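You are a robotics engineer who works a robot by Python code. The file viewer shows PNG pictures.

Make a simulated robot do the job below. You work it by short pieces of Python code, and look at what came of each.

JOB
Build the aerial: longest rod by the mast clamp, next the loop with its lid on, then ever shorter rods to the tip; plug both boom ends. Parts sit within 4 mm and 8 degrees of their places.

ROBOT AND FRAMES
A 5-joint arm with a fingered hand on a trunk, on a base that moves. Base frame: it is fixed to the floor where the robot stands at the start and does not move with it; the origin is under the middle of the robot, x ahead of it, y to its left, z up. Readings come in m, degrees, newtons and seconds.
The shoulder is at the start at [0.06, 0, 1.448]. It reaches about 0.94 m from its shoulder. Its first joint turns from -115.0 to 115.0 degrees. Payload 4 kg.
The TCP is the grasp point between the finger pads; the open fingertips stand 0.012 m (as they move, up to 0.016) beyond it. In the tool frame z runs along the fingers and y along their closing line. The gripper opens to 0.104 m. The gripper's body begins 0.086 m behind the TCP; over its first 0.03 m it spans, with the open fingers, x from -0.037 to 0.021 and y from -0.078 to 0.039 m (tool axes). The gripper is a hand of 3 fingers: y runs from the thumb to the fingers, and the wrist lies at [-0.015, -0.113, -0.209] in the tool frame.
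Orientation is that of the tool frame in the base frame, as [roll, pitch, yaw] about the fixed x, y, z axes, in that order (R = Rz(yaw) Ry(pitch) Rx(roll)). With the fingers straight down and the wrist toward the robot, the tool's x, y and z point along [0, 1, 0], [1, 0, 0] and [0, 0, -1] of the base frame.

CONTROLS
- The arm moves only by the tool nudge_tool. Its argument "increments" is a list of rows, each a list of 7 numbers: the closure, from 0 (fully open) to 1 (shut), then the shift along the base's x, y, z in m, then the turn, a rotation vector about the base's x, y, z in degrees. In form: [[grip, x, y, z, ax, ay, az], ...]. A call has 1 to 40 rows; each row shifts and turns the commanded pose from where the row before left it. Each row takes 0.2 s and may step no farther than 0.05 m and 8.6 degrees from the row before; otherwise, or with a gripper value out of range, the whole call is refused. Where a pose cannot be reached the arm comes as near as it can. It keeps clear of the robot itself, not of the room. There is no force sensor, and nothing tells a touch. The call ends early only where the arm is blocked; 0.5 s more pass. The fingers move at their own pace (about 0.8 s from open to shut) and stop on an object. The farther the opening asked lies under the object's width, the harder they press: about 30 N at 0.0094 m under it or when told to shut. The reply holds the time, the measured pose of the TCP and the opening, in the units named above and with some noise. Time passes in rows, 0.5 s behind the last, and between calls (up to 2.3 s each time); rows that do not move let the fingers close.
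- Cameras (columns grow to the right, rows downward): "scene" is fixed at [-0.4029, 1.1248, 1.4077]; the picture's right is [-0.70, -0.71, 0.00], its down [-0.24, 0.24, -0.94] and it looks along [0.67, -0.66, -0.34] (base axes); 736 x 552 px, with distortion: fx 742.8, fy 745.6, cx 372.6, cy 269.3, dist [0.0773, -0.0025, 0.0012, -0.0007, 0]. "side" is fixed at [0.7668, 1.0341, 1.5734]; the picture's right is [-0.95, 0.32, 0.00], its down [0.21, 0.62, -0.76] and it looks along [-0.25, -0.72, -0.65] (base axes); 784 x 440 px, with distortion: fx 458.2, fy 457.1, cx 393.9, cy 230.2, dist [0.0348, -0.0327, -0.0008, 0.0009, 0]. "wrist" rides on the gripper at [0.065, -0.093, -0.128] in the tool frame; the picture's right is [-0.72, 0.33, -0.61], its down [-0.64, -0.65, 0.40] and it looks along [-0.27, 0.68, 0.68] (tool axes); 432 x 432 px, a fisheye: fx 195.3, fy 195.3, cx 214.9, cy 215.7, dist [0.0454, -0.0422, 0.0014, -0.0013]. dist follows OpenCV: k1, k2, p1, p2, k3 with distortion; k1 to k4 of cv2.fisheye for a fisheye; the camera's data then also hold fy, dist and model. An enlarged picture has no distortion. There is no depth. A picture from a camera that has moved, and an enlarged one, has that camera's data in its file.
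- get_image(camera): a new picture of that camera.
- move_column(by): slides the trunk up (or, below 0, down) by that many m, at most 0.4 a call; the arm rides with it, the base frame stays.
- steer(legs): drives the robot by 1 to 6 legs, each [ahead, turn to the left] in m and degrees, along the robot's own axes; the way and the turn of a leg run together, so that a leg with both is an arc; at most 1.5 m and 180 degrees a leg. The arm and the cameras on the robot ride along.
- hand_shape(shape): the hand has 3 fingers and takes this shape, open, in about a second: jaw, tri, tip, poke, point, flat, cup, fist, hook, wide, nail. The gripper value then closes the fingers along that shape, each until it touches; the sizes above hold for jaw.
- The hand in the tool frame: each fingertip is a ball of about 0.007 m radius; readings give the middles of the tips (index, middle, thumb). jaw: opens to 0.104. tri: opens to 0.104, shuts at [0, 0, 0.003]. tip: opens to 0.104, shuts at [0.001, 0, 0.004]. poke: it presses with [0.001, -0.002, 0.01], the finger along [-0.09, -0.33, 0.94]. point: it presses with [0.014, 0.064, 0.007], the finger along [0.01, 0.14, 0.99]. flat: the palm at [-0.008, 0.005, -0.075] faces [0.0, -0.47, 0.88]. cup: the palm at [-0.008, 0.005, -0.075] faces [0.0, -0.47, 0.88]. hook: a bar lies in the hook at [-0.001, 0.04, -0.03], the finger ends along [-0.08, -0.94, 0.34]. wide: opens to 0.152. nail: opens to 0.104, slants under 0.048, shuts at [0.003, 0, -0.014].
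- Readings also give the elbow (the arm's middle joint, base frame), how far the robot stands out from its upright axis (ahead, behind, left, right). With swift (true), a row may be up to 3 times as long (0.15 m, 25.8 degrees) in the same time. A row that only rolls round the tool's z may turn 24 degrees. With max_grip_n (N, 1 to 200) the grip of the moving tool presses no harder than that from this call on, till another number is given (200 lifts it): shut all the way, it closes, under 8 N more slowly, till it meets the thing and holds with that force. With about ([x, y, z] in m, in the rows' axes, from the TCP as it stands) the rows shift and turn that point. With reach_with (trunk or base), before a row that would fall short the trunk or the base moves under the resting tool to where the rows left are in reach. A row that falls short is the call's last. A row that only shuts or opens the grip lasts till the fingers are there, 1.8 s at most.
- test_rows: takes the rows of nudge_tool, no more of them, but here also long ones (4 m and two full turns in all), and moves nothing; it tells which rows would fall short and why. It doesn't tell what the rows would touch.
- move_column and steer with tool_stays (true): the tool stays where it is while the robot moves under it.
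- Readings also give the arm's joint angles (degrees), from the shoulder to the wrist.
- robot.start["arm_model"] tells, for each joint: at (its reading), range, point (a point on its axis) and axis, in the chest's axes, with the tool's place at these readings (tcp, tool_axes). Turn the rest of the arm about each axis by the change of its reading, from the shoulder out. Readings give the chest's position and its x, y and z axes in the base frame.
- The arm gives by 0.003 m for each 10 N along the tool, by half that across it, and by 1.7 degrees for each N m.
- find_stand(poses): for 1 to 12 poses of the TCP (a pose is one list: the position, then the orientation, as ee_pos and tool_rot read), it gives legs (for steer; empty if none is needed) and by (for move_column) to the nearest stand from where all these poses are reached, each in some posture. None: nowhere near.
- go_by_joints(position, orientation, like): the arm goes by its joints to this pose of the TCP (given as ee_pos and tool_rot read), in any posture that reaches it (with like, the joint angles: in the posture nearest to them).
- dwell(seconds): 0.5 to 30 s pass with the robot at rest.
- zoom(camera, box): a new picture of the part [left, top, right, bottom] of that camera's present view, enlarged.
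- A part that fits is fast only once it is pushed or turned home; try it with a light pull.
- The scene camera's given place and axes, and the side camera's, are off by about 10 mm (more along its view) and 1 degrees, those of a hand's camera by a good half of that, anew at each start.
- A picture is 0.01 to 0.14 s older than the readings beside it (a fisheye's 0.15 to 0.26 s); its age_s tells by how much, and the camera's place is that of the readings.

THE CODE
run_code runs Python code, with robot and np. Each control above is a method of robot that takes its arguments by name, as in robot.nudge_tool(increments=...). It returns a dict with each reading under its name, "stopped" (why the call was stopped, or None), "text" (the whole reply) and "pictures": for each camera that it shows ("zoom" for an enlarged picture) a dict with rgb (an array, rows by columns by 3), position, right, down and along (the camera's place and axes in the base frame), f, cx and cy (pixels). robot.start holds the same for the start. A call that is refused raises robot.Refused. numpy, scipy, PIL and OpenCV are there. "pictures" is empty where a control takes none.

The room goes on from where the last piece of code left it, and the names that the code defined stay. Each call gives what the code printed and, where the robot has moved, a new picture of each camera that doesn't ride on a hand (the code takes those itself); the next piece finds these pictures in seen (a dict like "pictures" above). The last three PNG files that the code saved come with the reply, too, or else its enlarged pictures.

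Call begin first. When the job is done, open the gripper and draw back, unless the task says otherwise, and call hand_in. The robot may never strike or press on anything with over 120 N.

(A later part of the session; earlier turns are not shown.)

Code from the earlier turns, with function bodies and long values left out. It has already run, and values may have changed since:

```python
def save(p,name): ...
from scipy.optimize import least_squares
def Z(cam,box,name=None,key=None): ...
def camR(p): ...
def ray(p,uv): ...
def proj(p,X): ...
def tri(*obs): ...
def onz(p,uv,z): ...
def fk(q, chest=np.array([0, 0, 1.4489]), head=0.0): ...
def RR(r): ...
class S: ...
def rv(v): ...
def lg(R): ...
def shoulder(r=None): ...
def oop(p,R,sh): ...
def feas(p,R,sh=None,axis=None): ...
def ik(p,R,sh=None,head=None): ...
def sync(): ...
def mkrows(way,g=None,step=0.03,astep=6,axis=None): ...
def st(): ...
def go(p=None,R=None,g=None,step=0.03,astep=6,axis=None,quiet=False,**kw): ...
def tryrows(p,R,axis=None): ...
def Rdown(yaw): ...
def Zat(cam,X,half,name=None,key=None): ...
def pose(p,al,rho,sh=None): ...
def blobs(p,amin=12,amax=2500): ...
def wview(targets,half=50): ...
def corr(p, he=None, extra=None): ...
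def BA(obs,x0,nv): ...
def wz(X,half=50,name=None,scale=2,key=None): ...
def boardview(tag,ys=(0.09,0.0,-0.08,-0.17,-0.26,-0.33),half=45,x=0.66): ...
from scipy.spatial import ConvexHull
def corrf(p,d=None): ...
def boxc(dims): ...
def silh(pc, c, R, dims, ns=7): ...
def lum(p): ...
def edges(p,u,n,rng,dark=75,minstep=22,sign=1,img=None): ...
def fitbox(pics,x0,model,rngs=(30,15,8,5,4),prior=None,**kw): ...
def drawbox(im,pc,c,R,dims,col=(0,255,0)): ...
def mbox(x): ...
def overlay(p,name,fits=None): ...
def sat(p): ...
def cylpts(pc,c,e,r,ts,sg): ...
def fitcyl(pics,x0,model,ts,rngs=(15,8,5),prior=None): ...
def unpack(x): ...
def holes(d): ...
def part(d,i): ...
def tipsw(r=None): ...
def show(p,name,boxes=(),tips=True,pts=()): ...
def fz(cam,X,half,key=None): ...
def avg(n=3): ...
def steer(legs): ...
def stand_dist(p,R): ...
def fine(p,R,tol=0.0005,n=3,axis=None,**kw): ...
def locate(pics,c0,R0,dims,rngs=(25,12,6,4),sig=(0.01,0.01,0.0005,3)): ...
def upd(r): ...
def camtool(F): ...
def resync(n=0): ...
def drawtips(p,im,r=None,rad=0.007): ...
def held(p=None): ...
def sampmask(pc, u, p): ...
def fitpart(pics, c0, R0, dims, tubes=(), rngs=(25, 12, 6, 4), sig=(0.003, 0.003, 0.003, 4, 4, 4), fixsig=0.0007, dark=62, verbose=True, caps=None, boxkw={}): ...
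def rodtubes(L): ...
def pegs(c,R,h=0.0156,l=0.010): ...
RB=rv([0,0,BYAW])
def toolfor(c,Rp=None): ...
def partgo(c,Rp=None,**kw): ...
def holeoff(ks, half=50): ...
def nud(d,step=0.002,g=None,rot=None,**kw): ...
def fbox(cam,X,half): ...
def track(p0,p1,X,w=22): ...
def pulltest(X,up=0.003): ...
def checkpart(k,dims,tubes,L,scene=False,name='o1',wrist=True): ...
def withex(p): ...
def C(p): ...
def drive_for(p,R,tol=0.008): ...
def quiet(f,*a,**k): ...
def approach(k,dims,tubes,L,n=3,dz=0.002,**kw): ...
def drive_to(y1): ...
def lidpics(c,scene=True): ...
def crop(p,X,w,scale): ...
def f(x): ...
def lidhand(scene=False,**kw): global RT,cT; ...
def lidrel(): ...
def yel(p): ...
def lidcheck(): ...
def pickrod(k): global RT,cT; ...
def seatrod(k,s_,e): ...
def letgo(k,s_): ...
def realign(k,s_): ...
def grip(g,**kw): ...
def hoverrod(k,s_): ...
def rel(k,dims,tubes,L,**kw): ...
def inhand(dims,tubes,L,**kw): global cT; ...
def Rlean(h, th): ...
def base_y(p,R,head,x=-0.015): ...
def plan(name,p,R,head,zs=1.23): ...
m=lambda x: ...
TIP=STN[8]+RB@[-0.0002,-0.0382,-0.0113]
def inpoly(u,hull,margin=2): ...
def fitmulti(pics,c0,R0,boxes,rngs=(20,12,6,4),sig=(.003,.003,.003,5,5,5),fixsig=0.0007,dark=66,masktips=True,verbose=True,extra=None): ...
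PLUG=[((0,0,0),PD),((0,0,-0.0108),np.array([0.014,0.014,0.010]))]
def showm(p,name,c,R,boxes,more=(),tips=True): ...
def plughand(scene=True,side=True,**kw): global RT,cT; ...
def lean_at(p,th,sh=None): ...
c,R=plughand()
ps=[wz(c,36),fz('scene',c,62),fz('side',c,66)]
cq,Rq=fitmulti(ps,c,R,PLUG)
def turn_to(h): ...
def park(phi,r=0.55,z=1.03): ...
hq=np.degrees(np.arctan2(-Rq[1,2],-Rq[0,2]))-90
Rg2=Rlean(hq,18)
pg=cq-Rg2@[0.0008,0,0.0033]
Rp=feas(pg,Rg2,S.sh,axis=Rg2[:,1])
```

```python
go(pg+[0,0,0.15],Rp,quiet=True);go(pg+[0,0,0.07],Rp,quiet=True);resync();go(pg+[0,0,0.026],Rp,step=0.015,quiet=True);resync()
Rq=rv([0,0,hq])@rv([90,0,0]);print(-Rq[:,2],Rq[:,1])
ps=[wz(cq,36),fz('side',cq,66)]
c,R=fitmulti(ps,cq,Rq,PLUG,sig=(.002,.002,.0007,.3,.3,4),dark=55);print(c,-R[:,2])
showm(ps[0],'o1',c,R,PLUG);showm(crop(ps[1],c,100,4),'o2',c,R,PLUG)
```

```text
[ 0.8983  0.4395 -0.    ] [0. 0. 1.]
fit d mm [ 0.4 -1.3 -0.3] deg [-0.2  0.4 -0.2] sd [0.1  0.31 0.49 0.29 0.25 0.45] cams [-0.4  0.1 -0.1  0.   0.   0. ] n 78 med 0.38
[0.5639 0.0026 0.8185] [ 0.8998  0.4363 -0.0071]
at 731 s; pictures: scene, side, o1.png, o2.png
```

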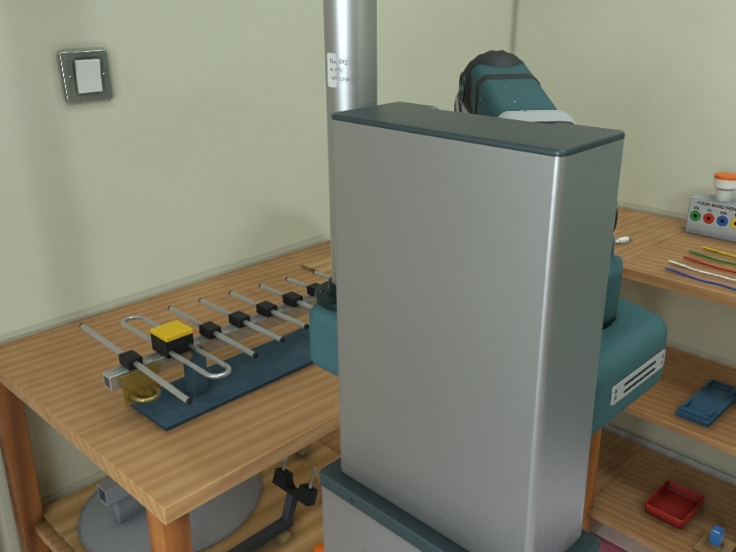

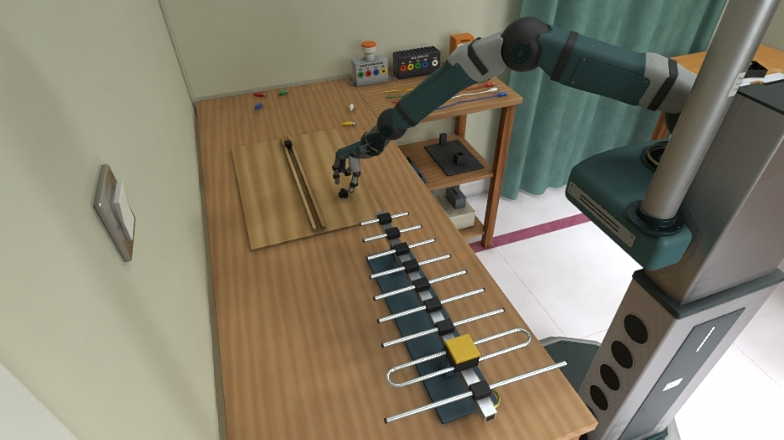

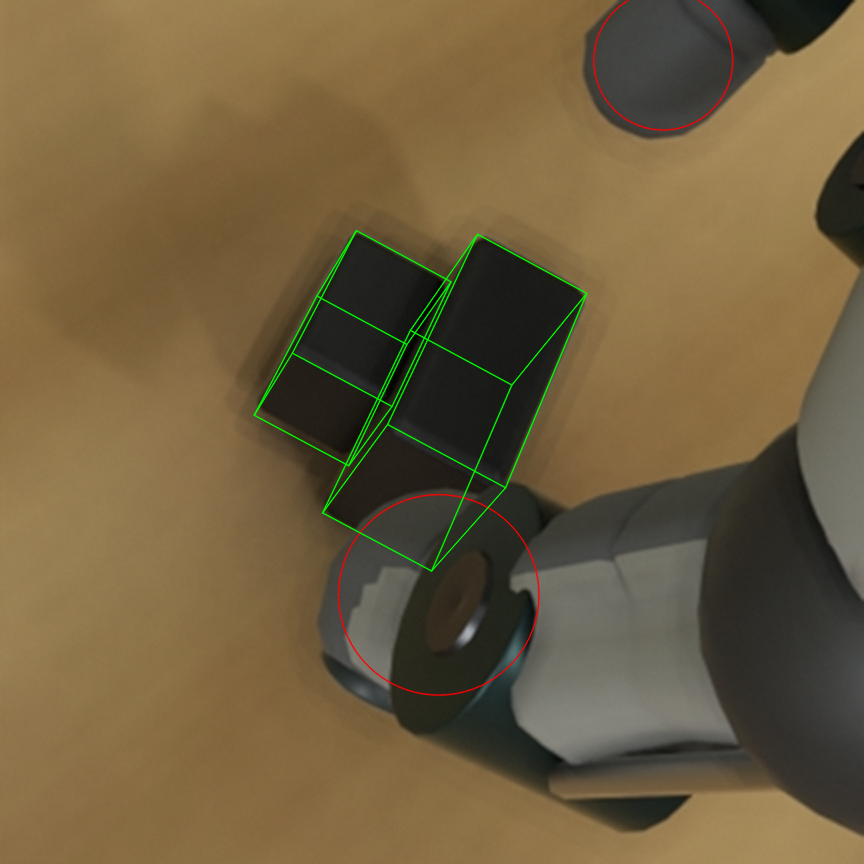

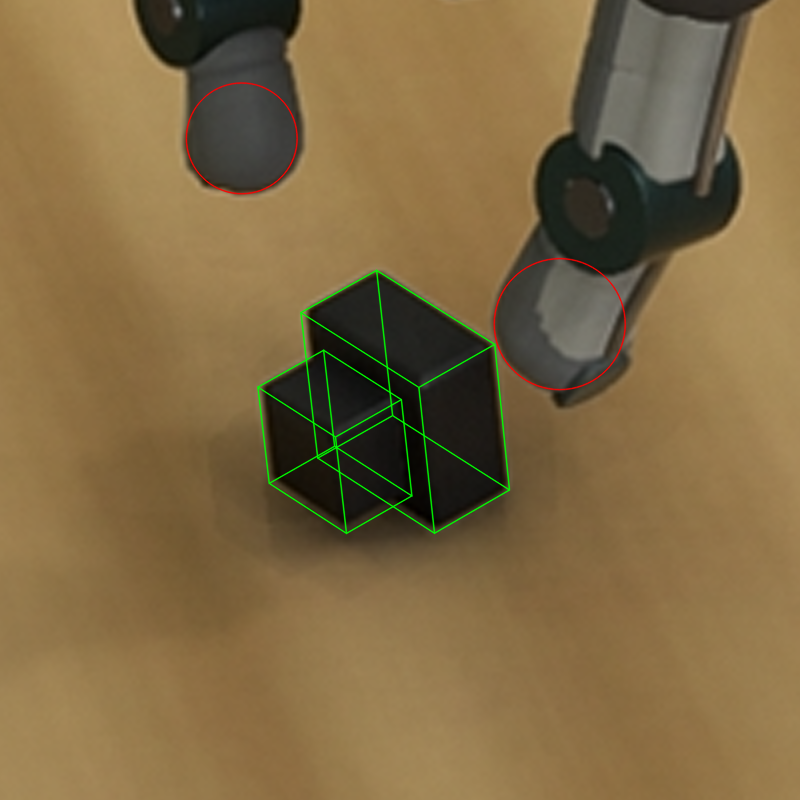

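```python
cq=np.array([0.5637,0.0032,0.8188]);pg=cq+Rq[:,2]*0.0005+[0,0,0.0004]-Rp@[0.0008,0,0.0033]
go(pg+[0,0,0.010],Rp,step=0.008,quiet=True);resync();d=pg-S.m;nud(np.r_[0.7*d[:2],-0.010+0.7*(d[2]+0.010)],step=0.004);resync();print((S.m-pg)*1000)
grip(1.0,max_grip_n=6);r=grip(1.0,max_grip_n=14);resync();print(r['finger_gap'],S.tips[[0,2]],((tipsw()[[0,2]]-cq)@Rq)*1000)
cT=S.mR.T@(cq-S.m);RT=S.mR.T@Rq
nud([0,0,0.012],step=0.004);go(S.p+[0,0,0.04],step=0.015,quiet=True)
c,R=plughand(scene=False,dark=58);print(lg(R@Rq.T))
```

```text
[0.7119 0.2781 0.1107]
0.0139 [[ 0.0003  0.0118  0.0037]
 [ 0.     -0.0193  0.0032]] [[ 11.3619  -0.1361   0.5437]
 [-19.7351   0.2498   1.1597]]
fit d mm [-0.5  2.8  1.4] deg [-0.9  2.6  0.4] sd [0.14 0.49 0.88 1.81 1.02 0.46] cams [ 0.  -0.2  0.2  0.   0.   0. ] n 63 med 0.19
cT [ 1.5 -2.8  2.6] stub dir [ 0.895  0.444 -0.046] gap 0.0134
[-0.7544  2.5898  0.303 ]
at 739 s; pictures: scene, side, o1.png, o2.png
```

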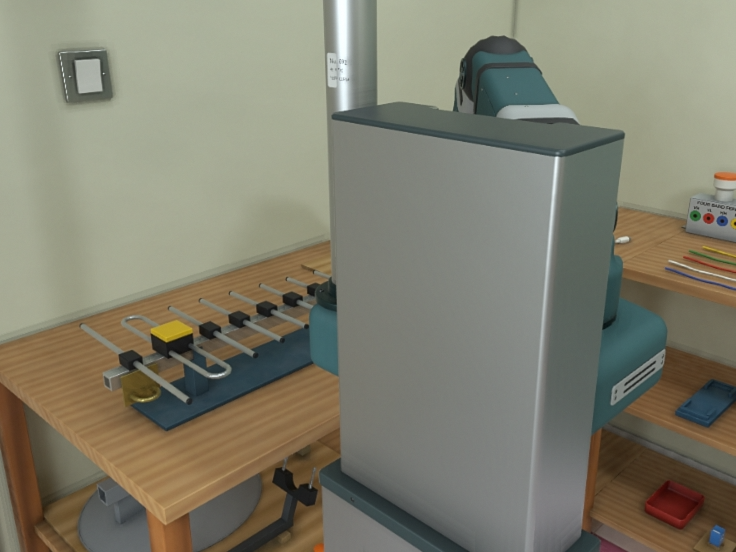

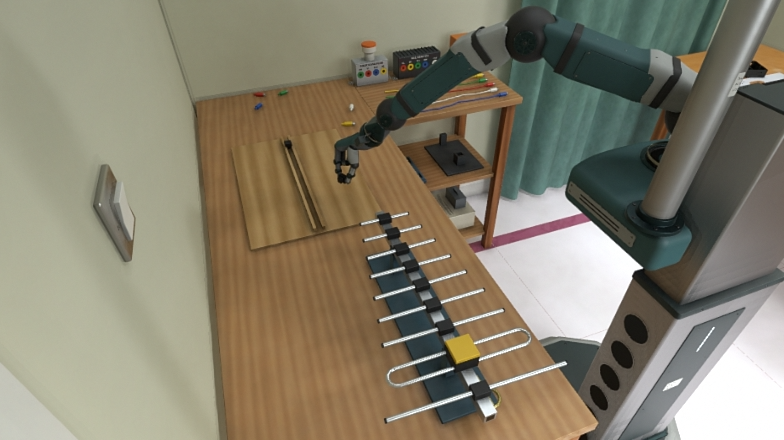

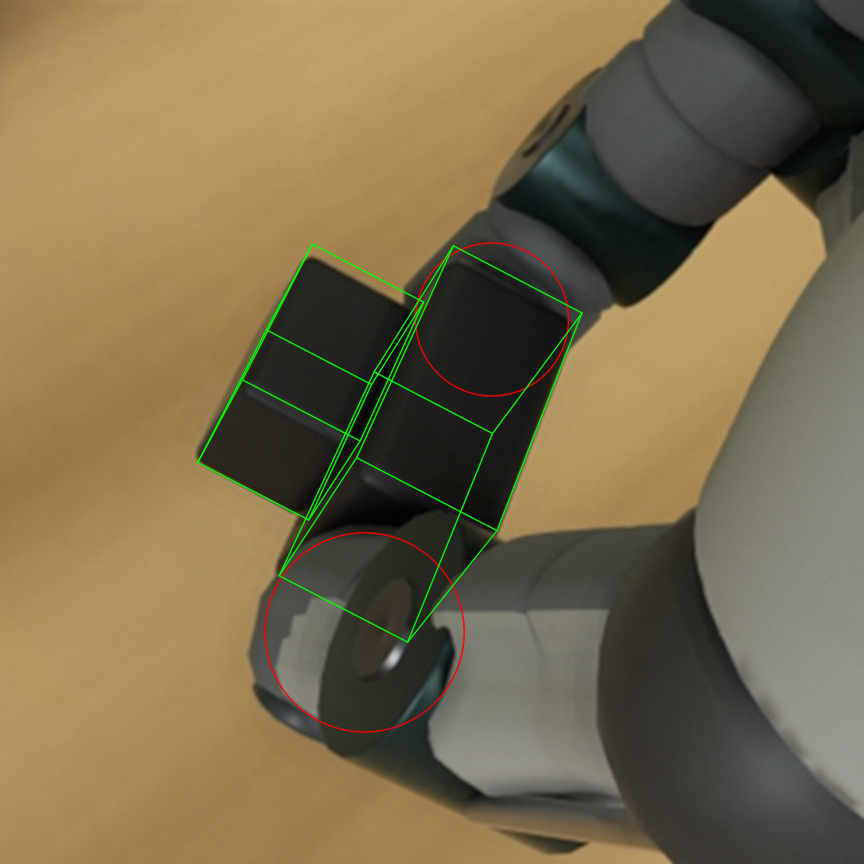

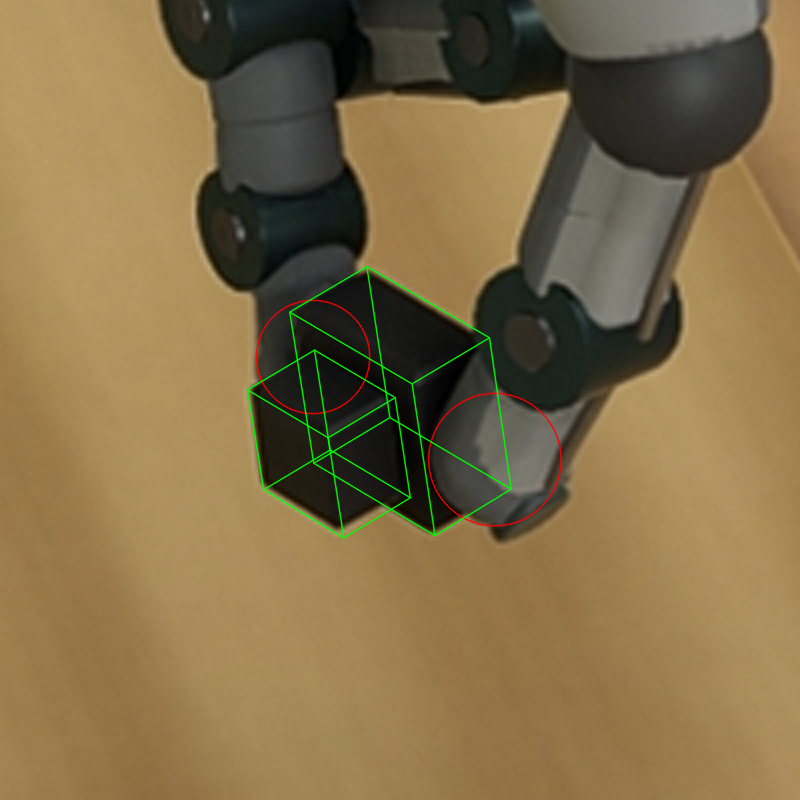

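```python
RTIP=RB@rv([90,0,0]);print(-RTIP[:,2])
ctip=TIP+RB@[0,-0.006,0]
go(S.p+[-0.08,0.07,0.13],quiet=True);resync()
cT=np.array([0.0015,-0.0037,0.003]);RT=Rp.T@Rq
p,R=toolfor(ctip,RTIP);yb,_=base_y(p,R,-20,x=-0.011);print(yb)
drive_to(yb+0.003);turn_to(-20)
print(stand_dist(p,R),lg(feas(p,R,S.sh)@R.T))
partgo(ctip+[0,-0.05,0.10],RTIP,quiet=True);resync();partgo(ctip+RB@[0,-0.04,0.0],RTIP,step=0.02)
c,R=plughand(dark=60,rngs=(25,15,8,5,4));print((c-ctip)@RB*1000,lg(R@RTIP.T))
```

```text
[-0.0181  0.9998 -0.    ]
-0.021107911720638684
base [-0.0042, -0.0078, -88.9] tcp [ 0.4917 -0.4748  1.005 ]
base [-0.0085, -0.0055, -19.6] tcp [0.6068 0.2938 1.0035]
0.015627505884001986 [-0.5251 -0.2069 -0.4535]
t 752.3 pos [0.5284, 0.1549, 0.8865] err mm [ 0.4 -1.2  3.2] rot err [-0.  -0.2 -0. ] gap 0.0147 q [-37.5, 40.2, 0.0, 124.3, 0.0, -24.8, 23.9] base [-0.0085, -0.0055, -19.7] chest z 1.1802
fit d mm [1.1 0.6 0.4] deg [-1.8 -7.6  0.2] sd [0.36 0.1  0.52 0.38 0.78 0.42] cams [-0.3 -0.2  0.3  0.2 -0.1  0.4] n 99 med 0.36
cT [ 2.2 -2.6  2.8] stub dir [ 0.022  0.997 -0.074] gap 0.0129
[  2.2142 -40.4993   1.7954] [-4.2487 -8.3533 -1.9682]
at 753 s; pictures: scene, side, o1.png, o2.png, o3.png
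```

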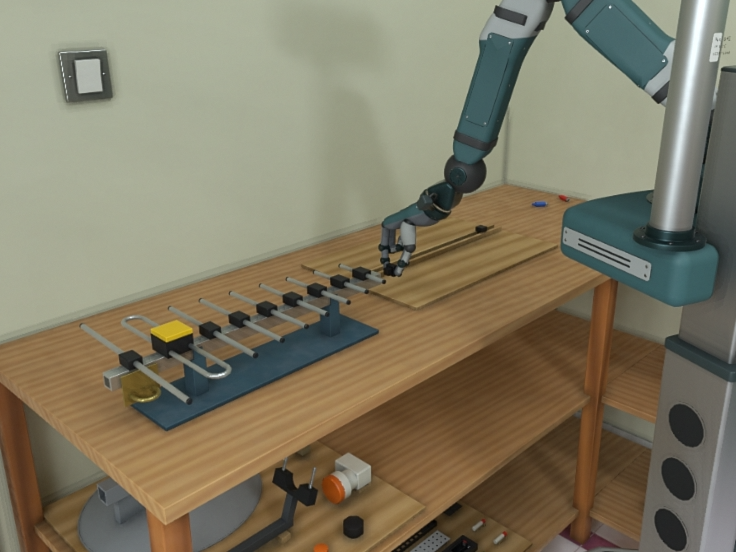

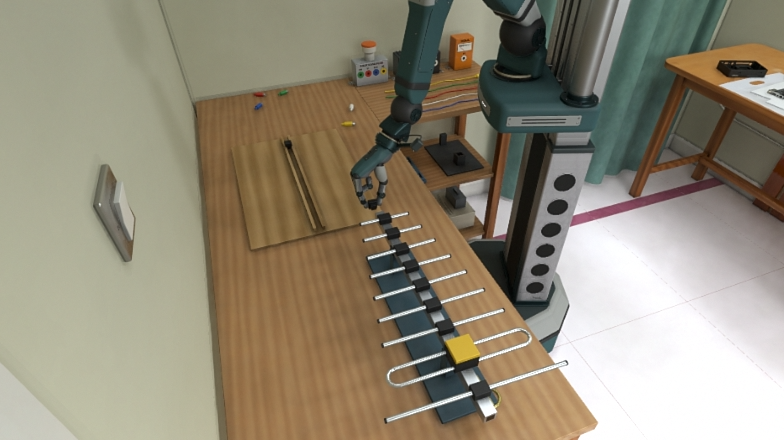

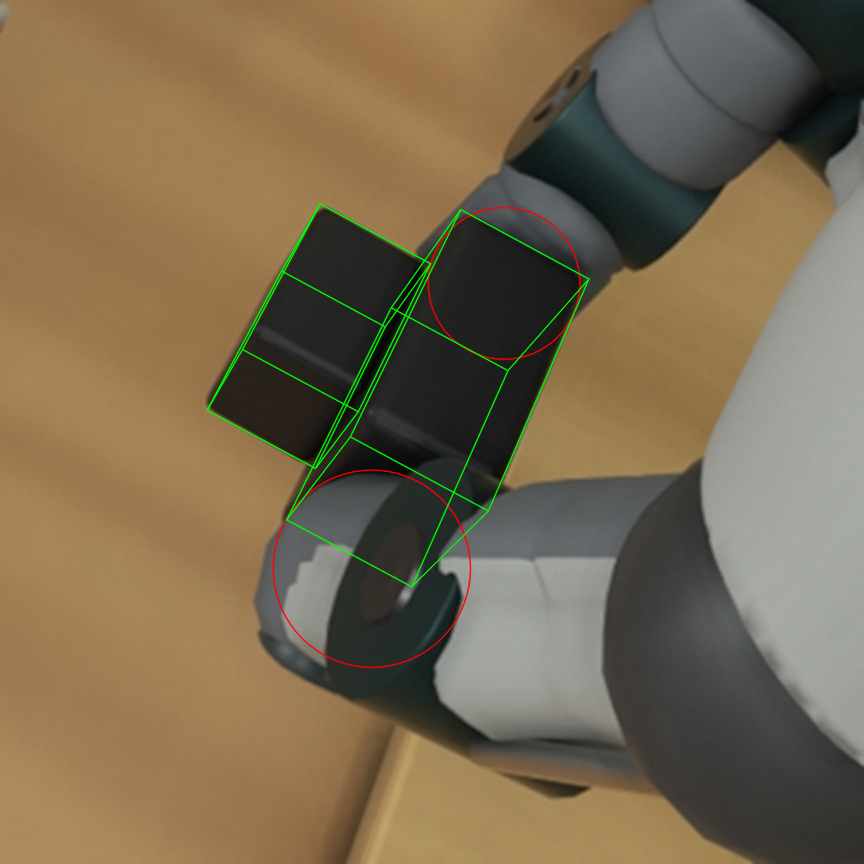

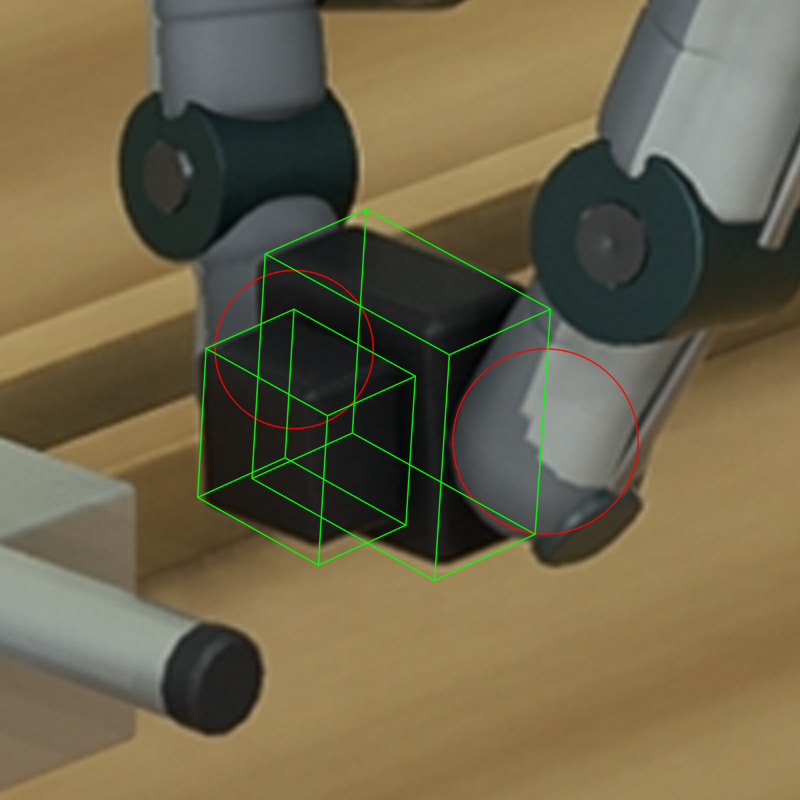

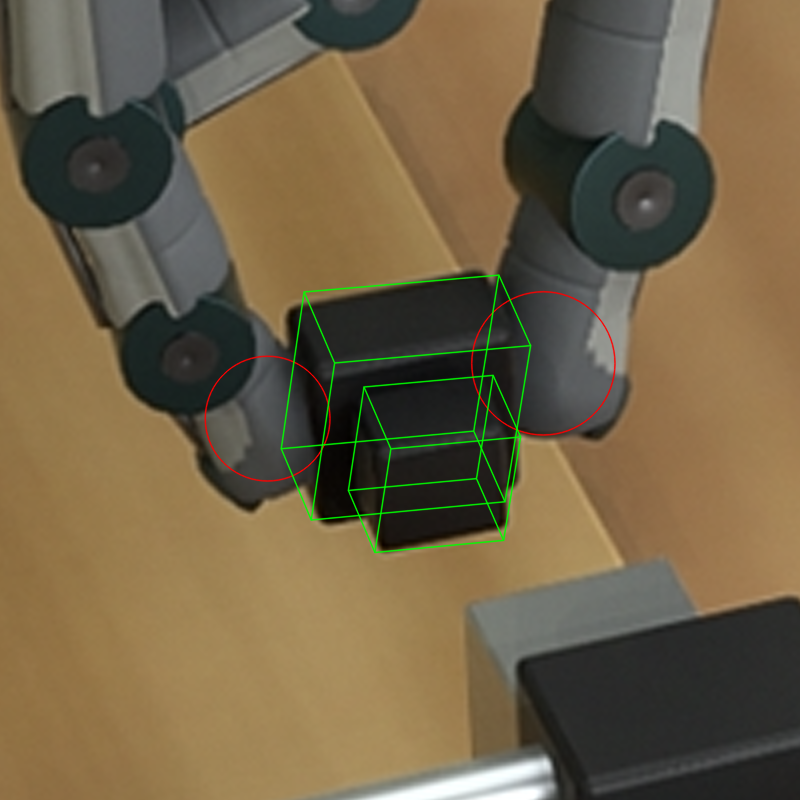

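```python
print(S.tips)
RT=Rp.T@Rq;cT=S.tips[[0,2]].mean(0)+[0.0015,0.001,0]
c,R=plughand(dark=60,rngs=(20,12,8),sig=(.002,.002,.002,0.5,0.5,0.5))
c,R=plughand(dark=60,rngs=(8,5,4),sig=(.001,.001,.001,2,2,2));print((c-ctip)@RB*1000,lg(R@RTIP.T))
```

```text
[[ 0.0003  0.0118  0.0037]
 [-0.0088 -0.0019 -0.0586]
 [ 0.0013 -0.0179  0.0032]]
fit d mm [-0.6 -0.3 -0.1] deg [-0.5 -0.2 -0.3] sd [0.34 0.09 0.45 0.33 0.48 0.37] cams [-0.2 -0.3  0.5  0.3 -0.2  0.8] n 100 med 0.39
cT [ 1.9 -2.7  3.4] stub dir [ 0.023  0.998 -0.054] gap 0.0129
fit d mm [0.3 0.1 0.1] deg [-0.6 -4.9 -0.4] sd [0.3  0.08 0.43 0.36 0.89 0.49] cams [-0.4 -0.4  0.6  0.1 -0.3  0.8] n 97 med 0.4
cT [ 2.1 -2.4  3.3] stub dir [ 0.035  0.998 -0.061] gap 0.0129
[  2.4465 -40.5155   1.2701] [-3.5403 -5.822  -2.8629]
at 754 s; pictures: scene, side, o1.png, o2.png, o3.png
```

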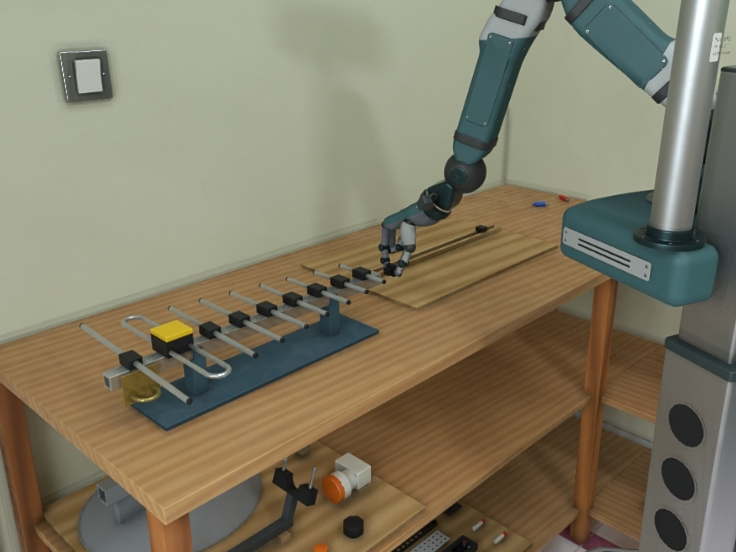

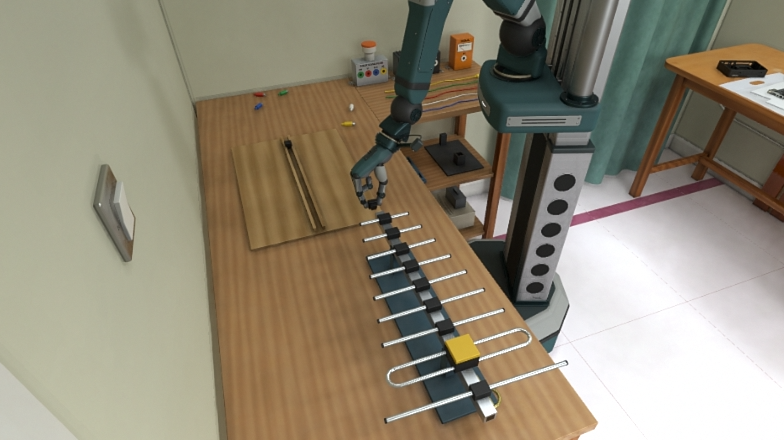

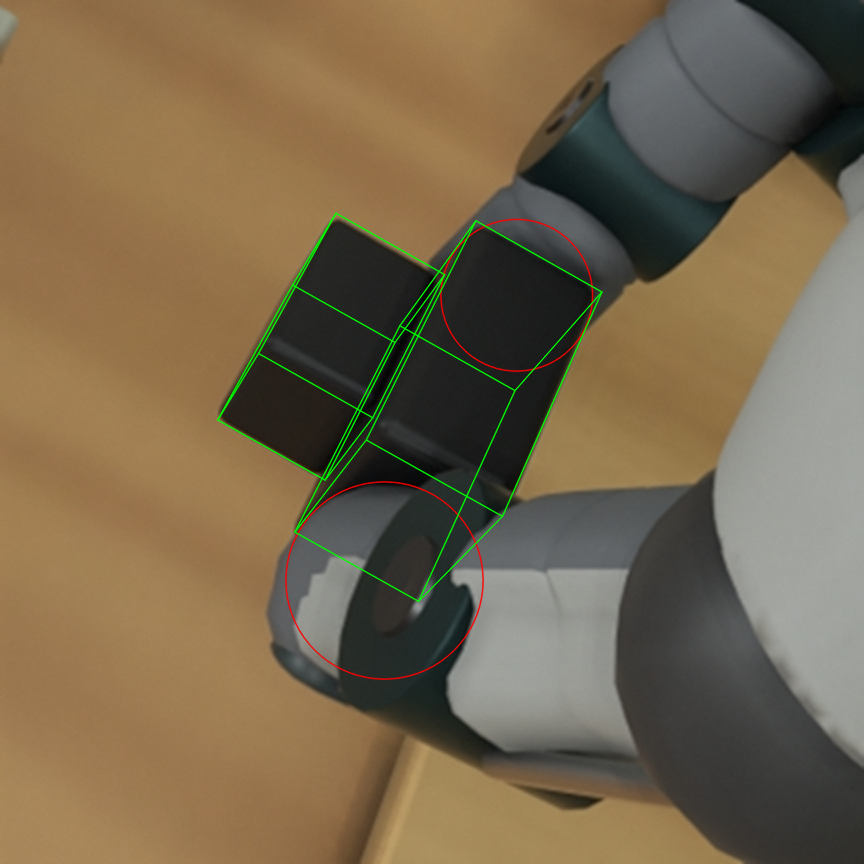

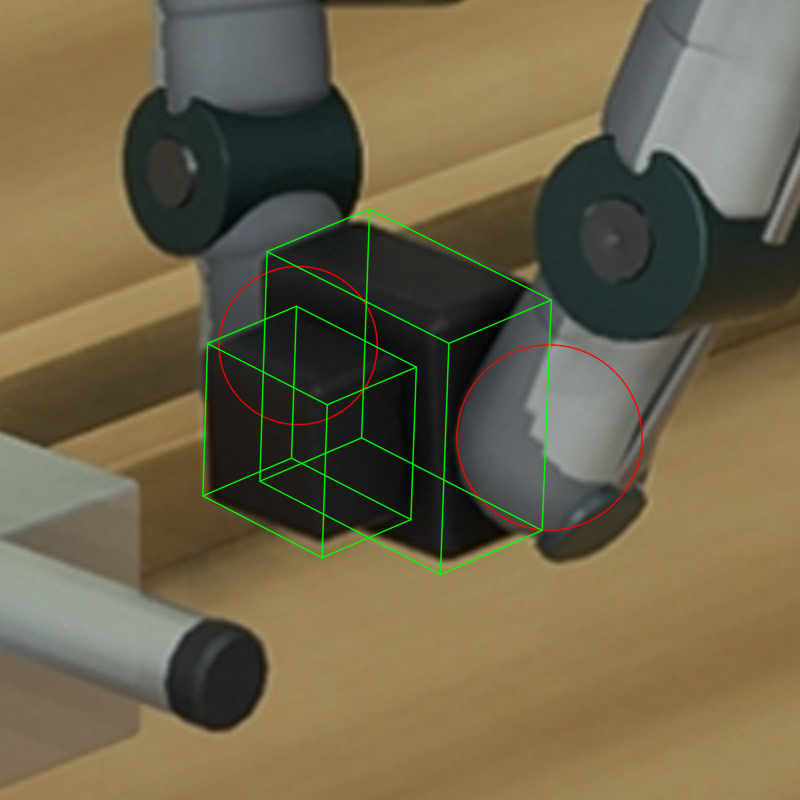

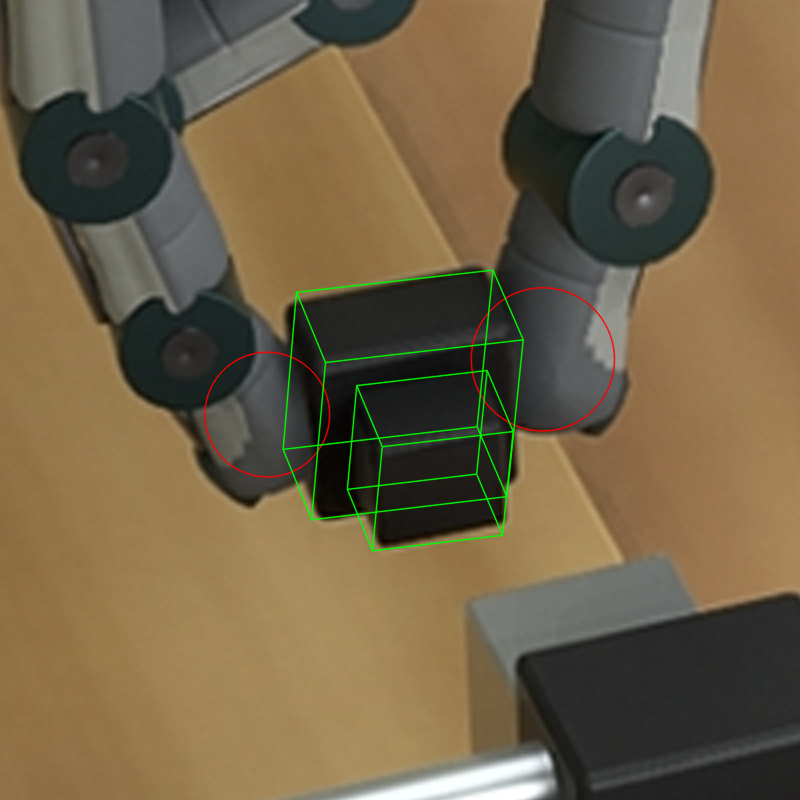

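```python
RAD=0.0013
PLUG=[((0,0,0),np.array([0.022,0.022,0.012])),((0,0,-0.0100),np.array([0.0143,0.0143,0.012]))]
def fitmulti(pics,c0,R0,boxes,rngs=(20,12,6,4),sig=(.003,.003,.003,5,5,5),fixsig=0.0007,dark=66,masktips=True,verbose=True,freedims=False):
    pcs=[C(p) for p in pics];x=np.zeros(17);sig=np.array(sig)
    def mod(x,p):
        c=c0+x[:3];cam=p.get('cam')
        if cam=='side':c=c+x[6:9]
        if cam=='scene':c=c+x[9:12]
        return c,rv(x[3:6])@R0
    def geo(x):
        r=RAD+x[16];out=[]
        for i,(off,dm) in enumerate(boxes):
            dd=np.array([x[12],x[12],x[13]]) if i==0 else np.array([x[14],x[14],x[15]])
            out.append((np.array(off)-([0,0,x[15]/2] if i else 0*dd),np.array(dm)+dd-2*r))
        return out,r
    for rng0 in rngs:
        data=[];G,r=geo(x)
        for p,pc in zip(pics,pcs):
            c,R=mod(x,p);dist=np.linalg.norm(c-pc['position']);ppm=pc['f']/dist/1000;rng=max(3,int(round(rng0*min(1,ppm/9))))
            hulls=[]
            for off,dm in G:
                u=proj(pc,c+(off+boxc(dm))@R.T);hulls.append(u[ConvexHull(u).vertices])
            pt,Rt=camtool(p) if p.get('cam')=='wrist' else (S.m,S.mR);tw=pt+np.array(S.r['fingertips'])[[0,2]]@Rt.T
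            for i,(off,dm) in enumerate(G):
                s_,n=silh(pc,c+R@off,R,dm)
                if len(s_)==0:continue
                u=proj(pc,c+(off+s_*dm/2)@R.T)+n*r*1000*ppm;keep=np.ones(len(u),bool)
                for j,h in enumerate(hulls):
                    if j!=i:keep&=~inpoly(u,h,(r*1000+0.6)*ppm)
                if masktips:
                    for T_,rad in zip(tw,(0.0075,0.0095)):
                        dT=np.linalg.norm(T_-pc['position'])
                        if dT<dist+0.002:keep&=np.linalg.norm(u-proj(pc,T_),axis=1)>pc['f']*rad/dT
                e,ok=edges(p,u,n,rng,dark=dark);ok&=keep
                if ok.sum()>1:data.append((p,pc,i,s_[ok],n[ok],e[ok],ppm))
        if not data: print('NO EDGES');S.fitx=x;S.nfit=0;return c0,R0
        def f(x):
            res=[];G,r=geo(x)
            for p,pc,i,s_,n,e,ppm in data:
                c,R=mod(x,p);off,dm=G[i];res.append((1 if p.get('cam')=='wrist' else 2.0)*(((proj(pc,c+(off+s_*dm/2)@R.T)-e)*n).sum(1)+r*1000*ppm))
            res=np.concatenate(res)/max(2,rng0/4);res=np.sign(res)*np.sqrt(np.log1p(res**2))
            return np.r_[res*0.7,x[:6]/sig,x[6:12]/fixsig,x[12:]/(0.0007 if freedims else 1e-5)]
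        s=least_squares(f,x,x_scale=np.r_[[1e-3]*3,[1]*3,[1e-3]*11]);x=s.x
    cov=np.linalg.inv(s.jac.T@s.jac);S.nfit=len(s.fun)-17
    if verbose:print('fit d mm',(x[:3]*1000).round(1),'deg',x[3:6].round(1),'sd',(np.sqrt(np.diag(cov))[:6]*[1e3,1e3,1e3,1,1,1]).round(2),'cams',(x[6:12]*1000).round(1),'n',S.nfit,'med',np.median(abs(s.fun)).round(2),(x[12:]*1000).round(2) if freedims else '')
    S.fitx=x;return c0+x[:3],rv(x[3:6])@R0
RT=Rp.T@Rq;cT=np.array([0.0019,-0.0027,0.0034])
c,R=plughand(dark=60,rngs=(15,10,6,5),sig=(.002,.002,.002,3,3,3),freedims=True);print((c-ctip)@RB*1000,lg(R@RTIP.T))
```

```text
fit d mm [-0.3  0.2  0.8] deg [-0.8  0.6 -1.3] sd [0.35 0.24 0.53 0.82 1.36 0.72] cams [ 0.2 -0.2  0.2  0.5  0.2  0.4] n 89 med 0.11 [-0.25 -0.15 -0.15 -0.17  0.1 ]
cT [ 2.3 -3.   2.7] stub dir [ 0.039  0.998 -0.058] gap 0.0129
[  1.8312 -40.4183   1.9733] [-3.3501 -0.1844 -3.2863]
at 754 s; pictures: scene, side, o1.png, o2.png, o3.png
```

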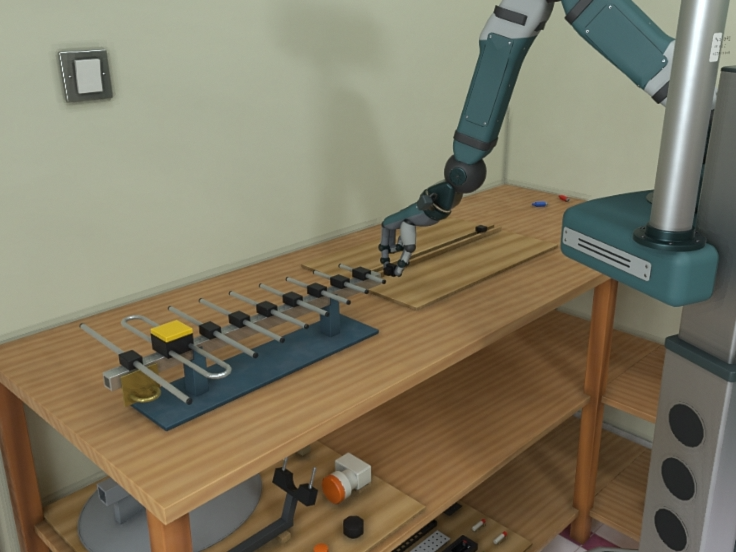

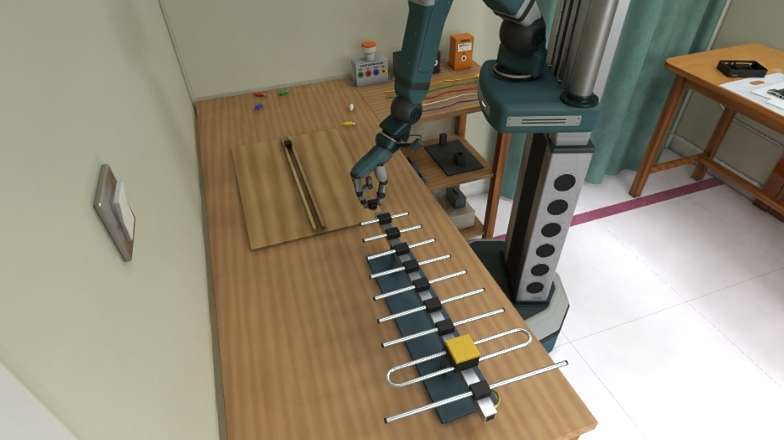

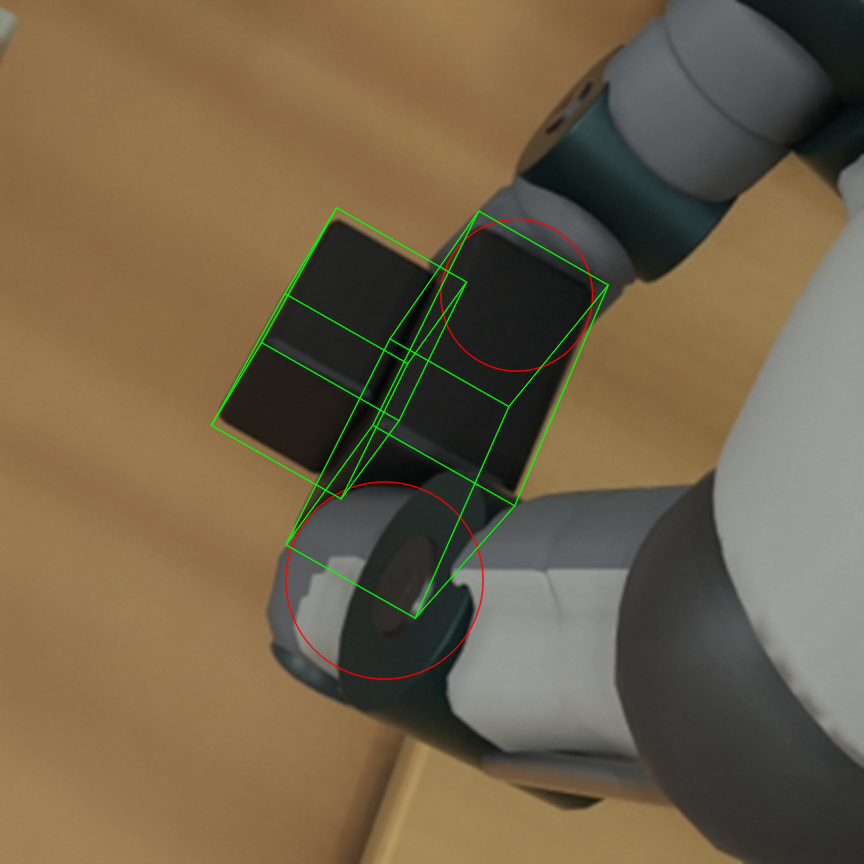

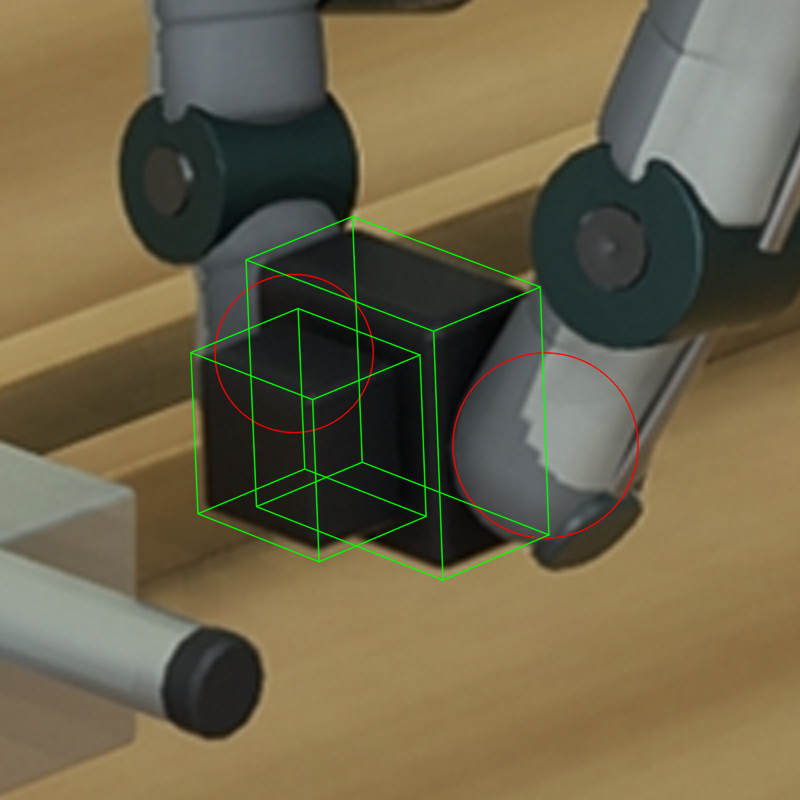

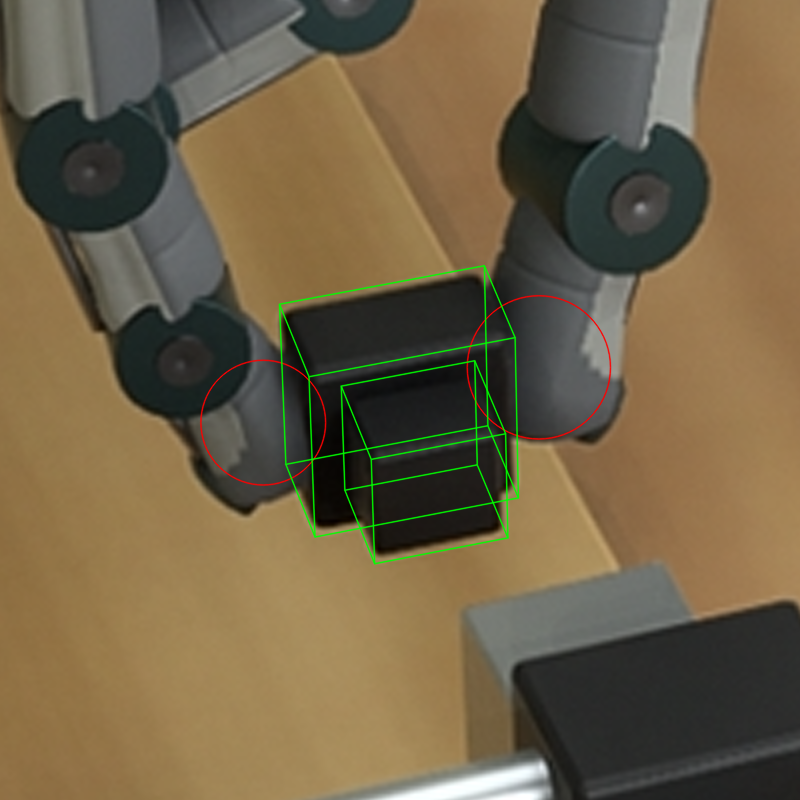

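```python
for dy in (0,-0.01,-0.022,-0.035,-0.05):
    p,R=toolfor(ctip,RTIP);R2=feas(p,R,S.sh+[0,dy,0]);print(dy,lg(R2@RT@RTIP.T).round(2))
print(S.sh)
c,R=plughand(dark=60);print((RB.T@(c-ctip)*1000).round(1),lg(R@RTIP.T).round(1))
```

```text
0 [-1.42 -0.54 -1.25]
-0.01 [-0.95 -0.38 -0.84]
-0.022 [-0.4  -0.18 -0.36]
-0.035 [0.16 0.08 0.15]
-0.05 [0.78 0.4  0.73]
[ 0.0505 -0.028   1.1802]
fit d mm [ 0.2 -0.2 -0.4] deg [-1.  -2.5 -0.5] sd [0.35 0.1  0.5  0.47 1.17 0.59] cams [-0.2 -0.3  0.4  0.4  0.1  0.6] n 91 med 0.2 
cT [ 2.  -2.8  3. ] stub dir [ 0.05   0.996 -0.074] gap 0.0129
[  2.  -40.6   1.6] [-4.3 -2.7 -3.8]
at 755 s; pictures: scene, side, o1.png, o2.png, o3.png
```

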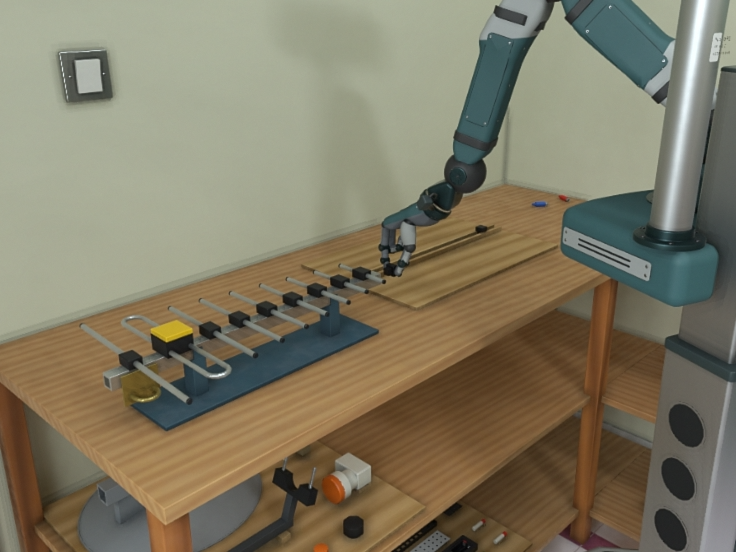

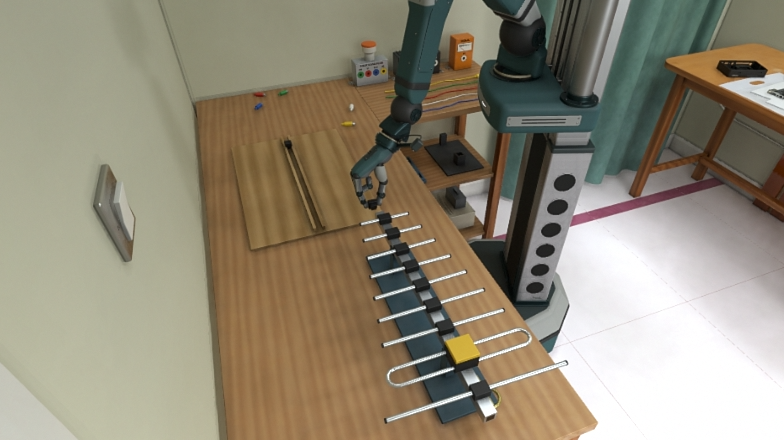

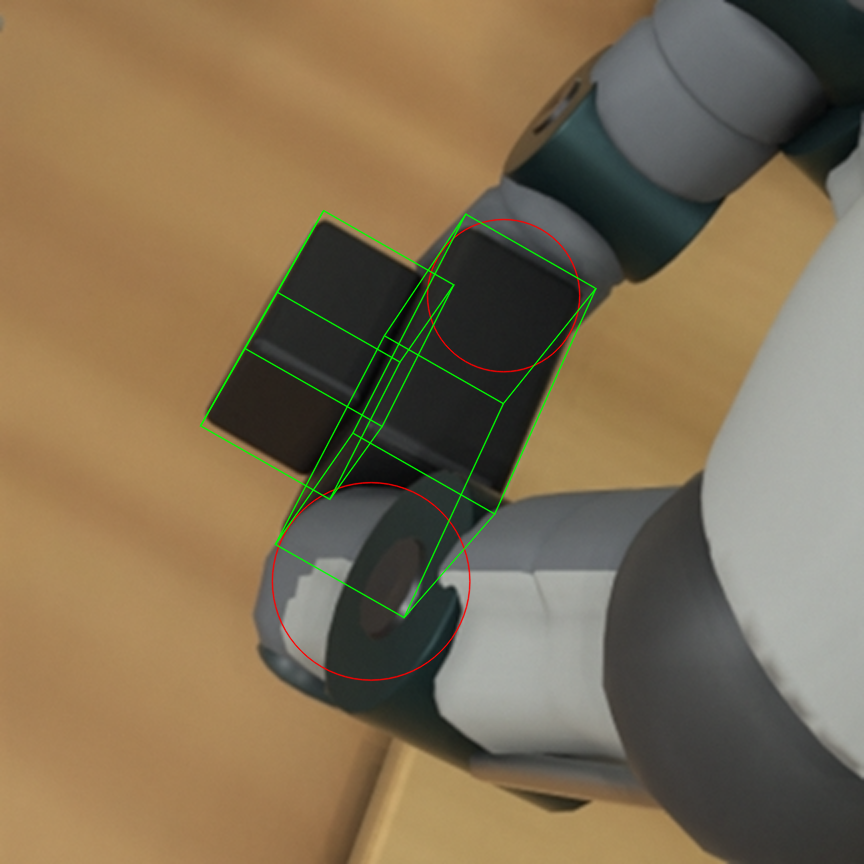

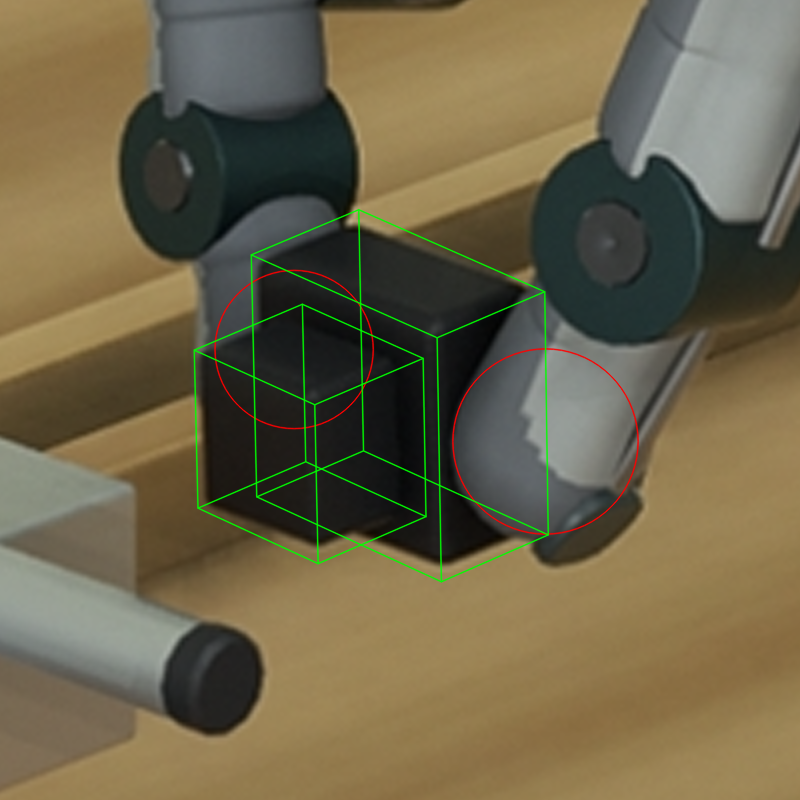

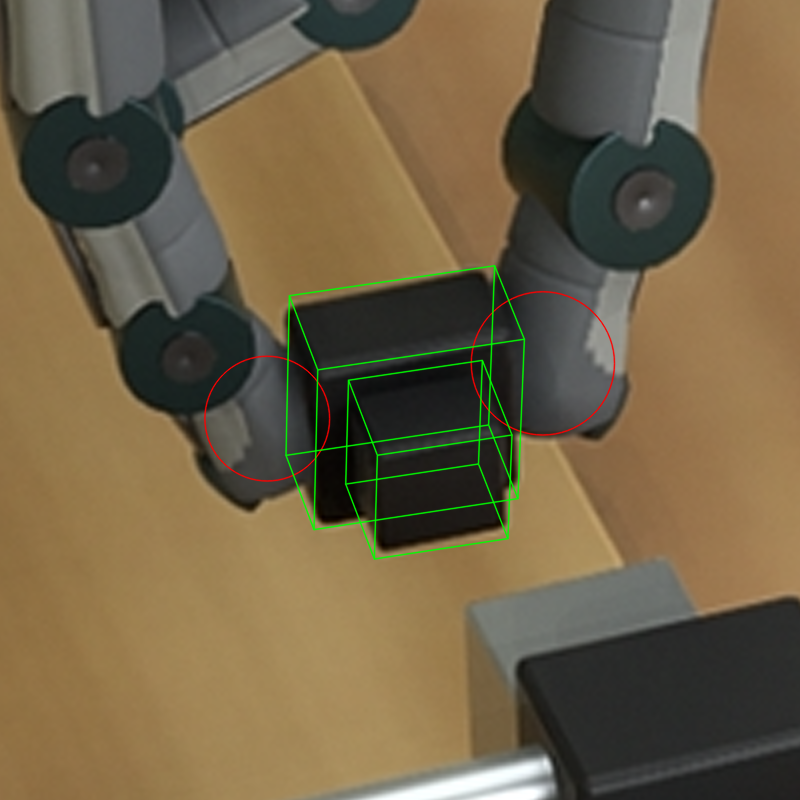

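```python
r=upd(robot.steer(legs=[[0,-28]],tool_stays=True));resync();print(r['robot x, y, heading'],S.sh,S.m,r['joint angles'])
c,R=plughand(dark=60);print((RB.T@(c-ctip)*1000).round(1),lg(R@RTIP.T).round(1))
partgo(ctip+RB@[0,-0.020,0],RTIP,step=0.005,astep=2)
c,R=plughand(dark=60);print((RB.T@(c-ctip)*1000).round(1),lg(R@RTIP.T).round(1))
```

```text
[-0.0051, -0.0135, -33.6] [ 0.044  -0.041   1.1802] [0.53   0.1537 0.8856] [-52.3, 41.0, 0.0, 122.3, 0.0, -23.7, 24.4]
fit d mm [ 0.1 -0.4 -0.1] deg [-0.6 -0.4  2.2] sd [0.36 0.1  0.51 0.58 1.13 0.63] cams [-0.5 -0.1  0.3 -0.1 -0.2  0.2] n 81 med 0.17 
cT [ 1.6 -2.7  3. ] stub dir [ 0.006  0.997 -0.076] gap 0.013
[  3.1 -42.5   1.9] [-4.3 -3.3 -1.3]
t 760.4 pos [0.5256, 0.1756, 0.8839] err mm [-1.1 -0.3  0.9] rot err [ 0. -0.  0.] gap 0.013 q [-54.5, 41.6, 0.0, 120.6, 0.0, -21.1, 28.3] base [-0.0051, -0.0135, -33.5] chest z 1.1802
fit d mm [ 0.3 -0.2 -0.3] deg [-0.9  0.7  0.2] sd [0.33 0.09 0.53 0.52 1.19 0.66] cams [-0.1 -0.1  0.2 -0.1 -0.1  0. ] n 76 med 0.2 
cT [ 1.3 -2.4  3.2] stub dir [ 0.012  0.998 -0.061] gap 0.013
[  0.3 -20.5   0.1] [-3.5 -0.4 -1.7]
at 761 s; pictures: scene, side, o1.png, o2.png, o3.png
```

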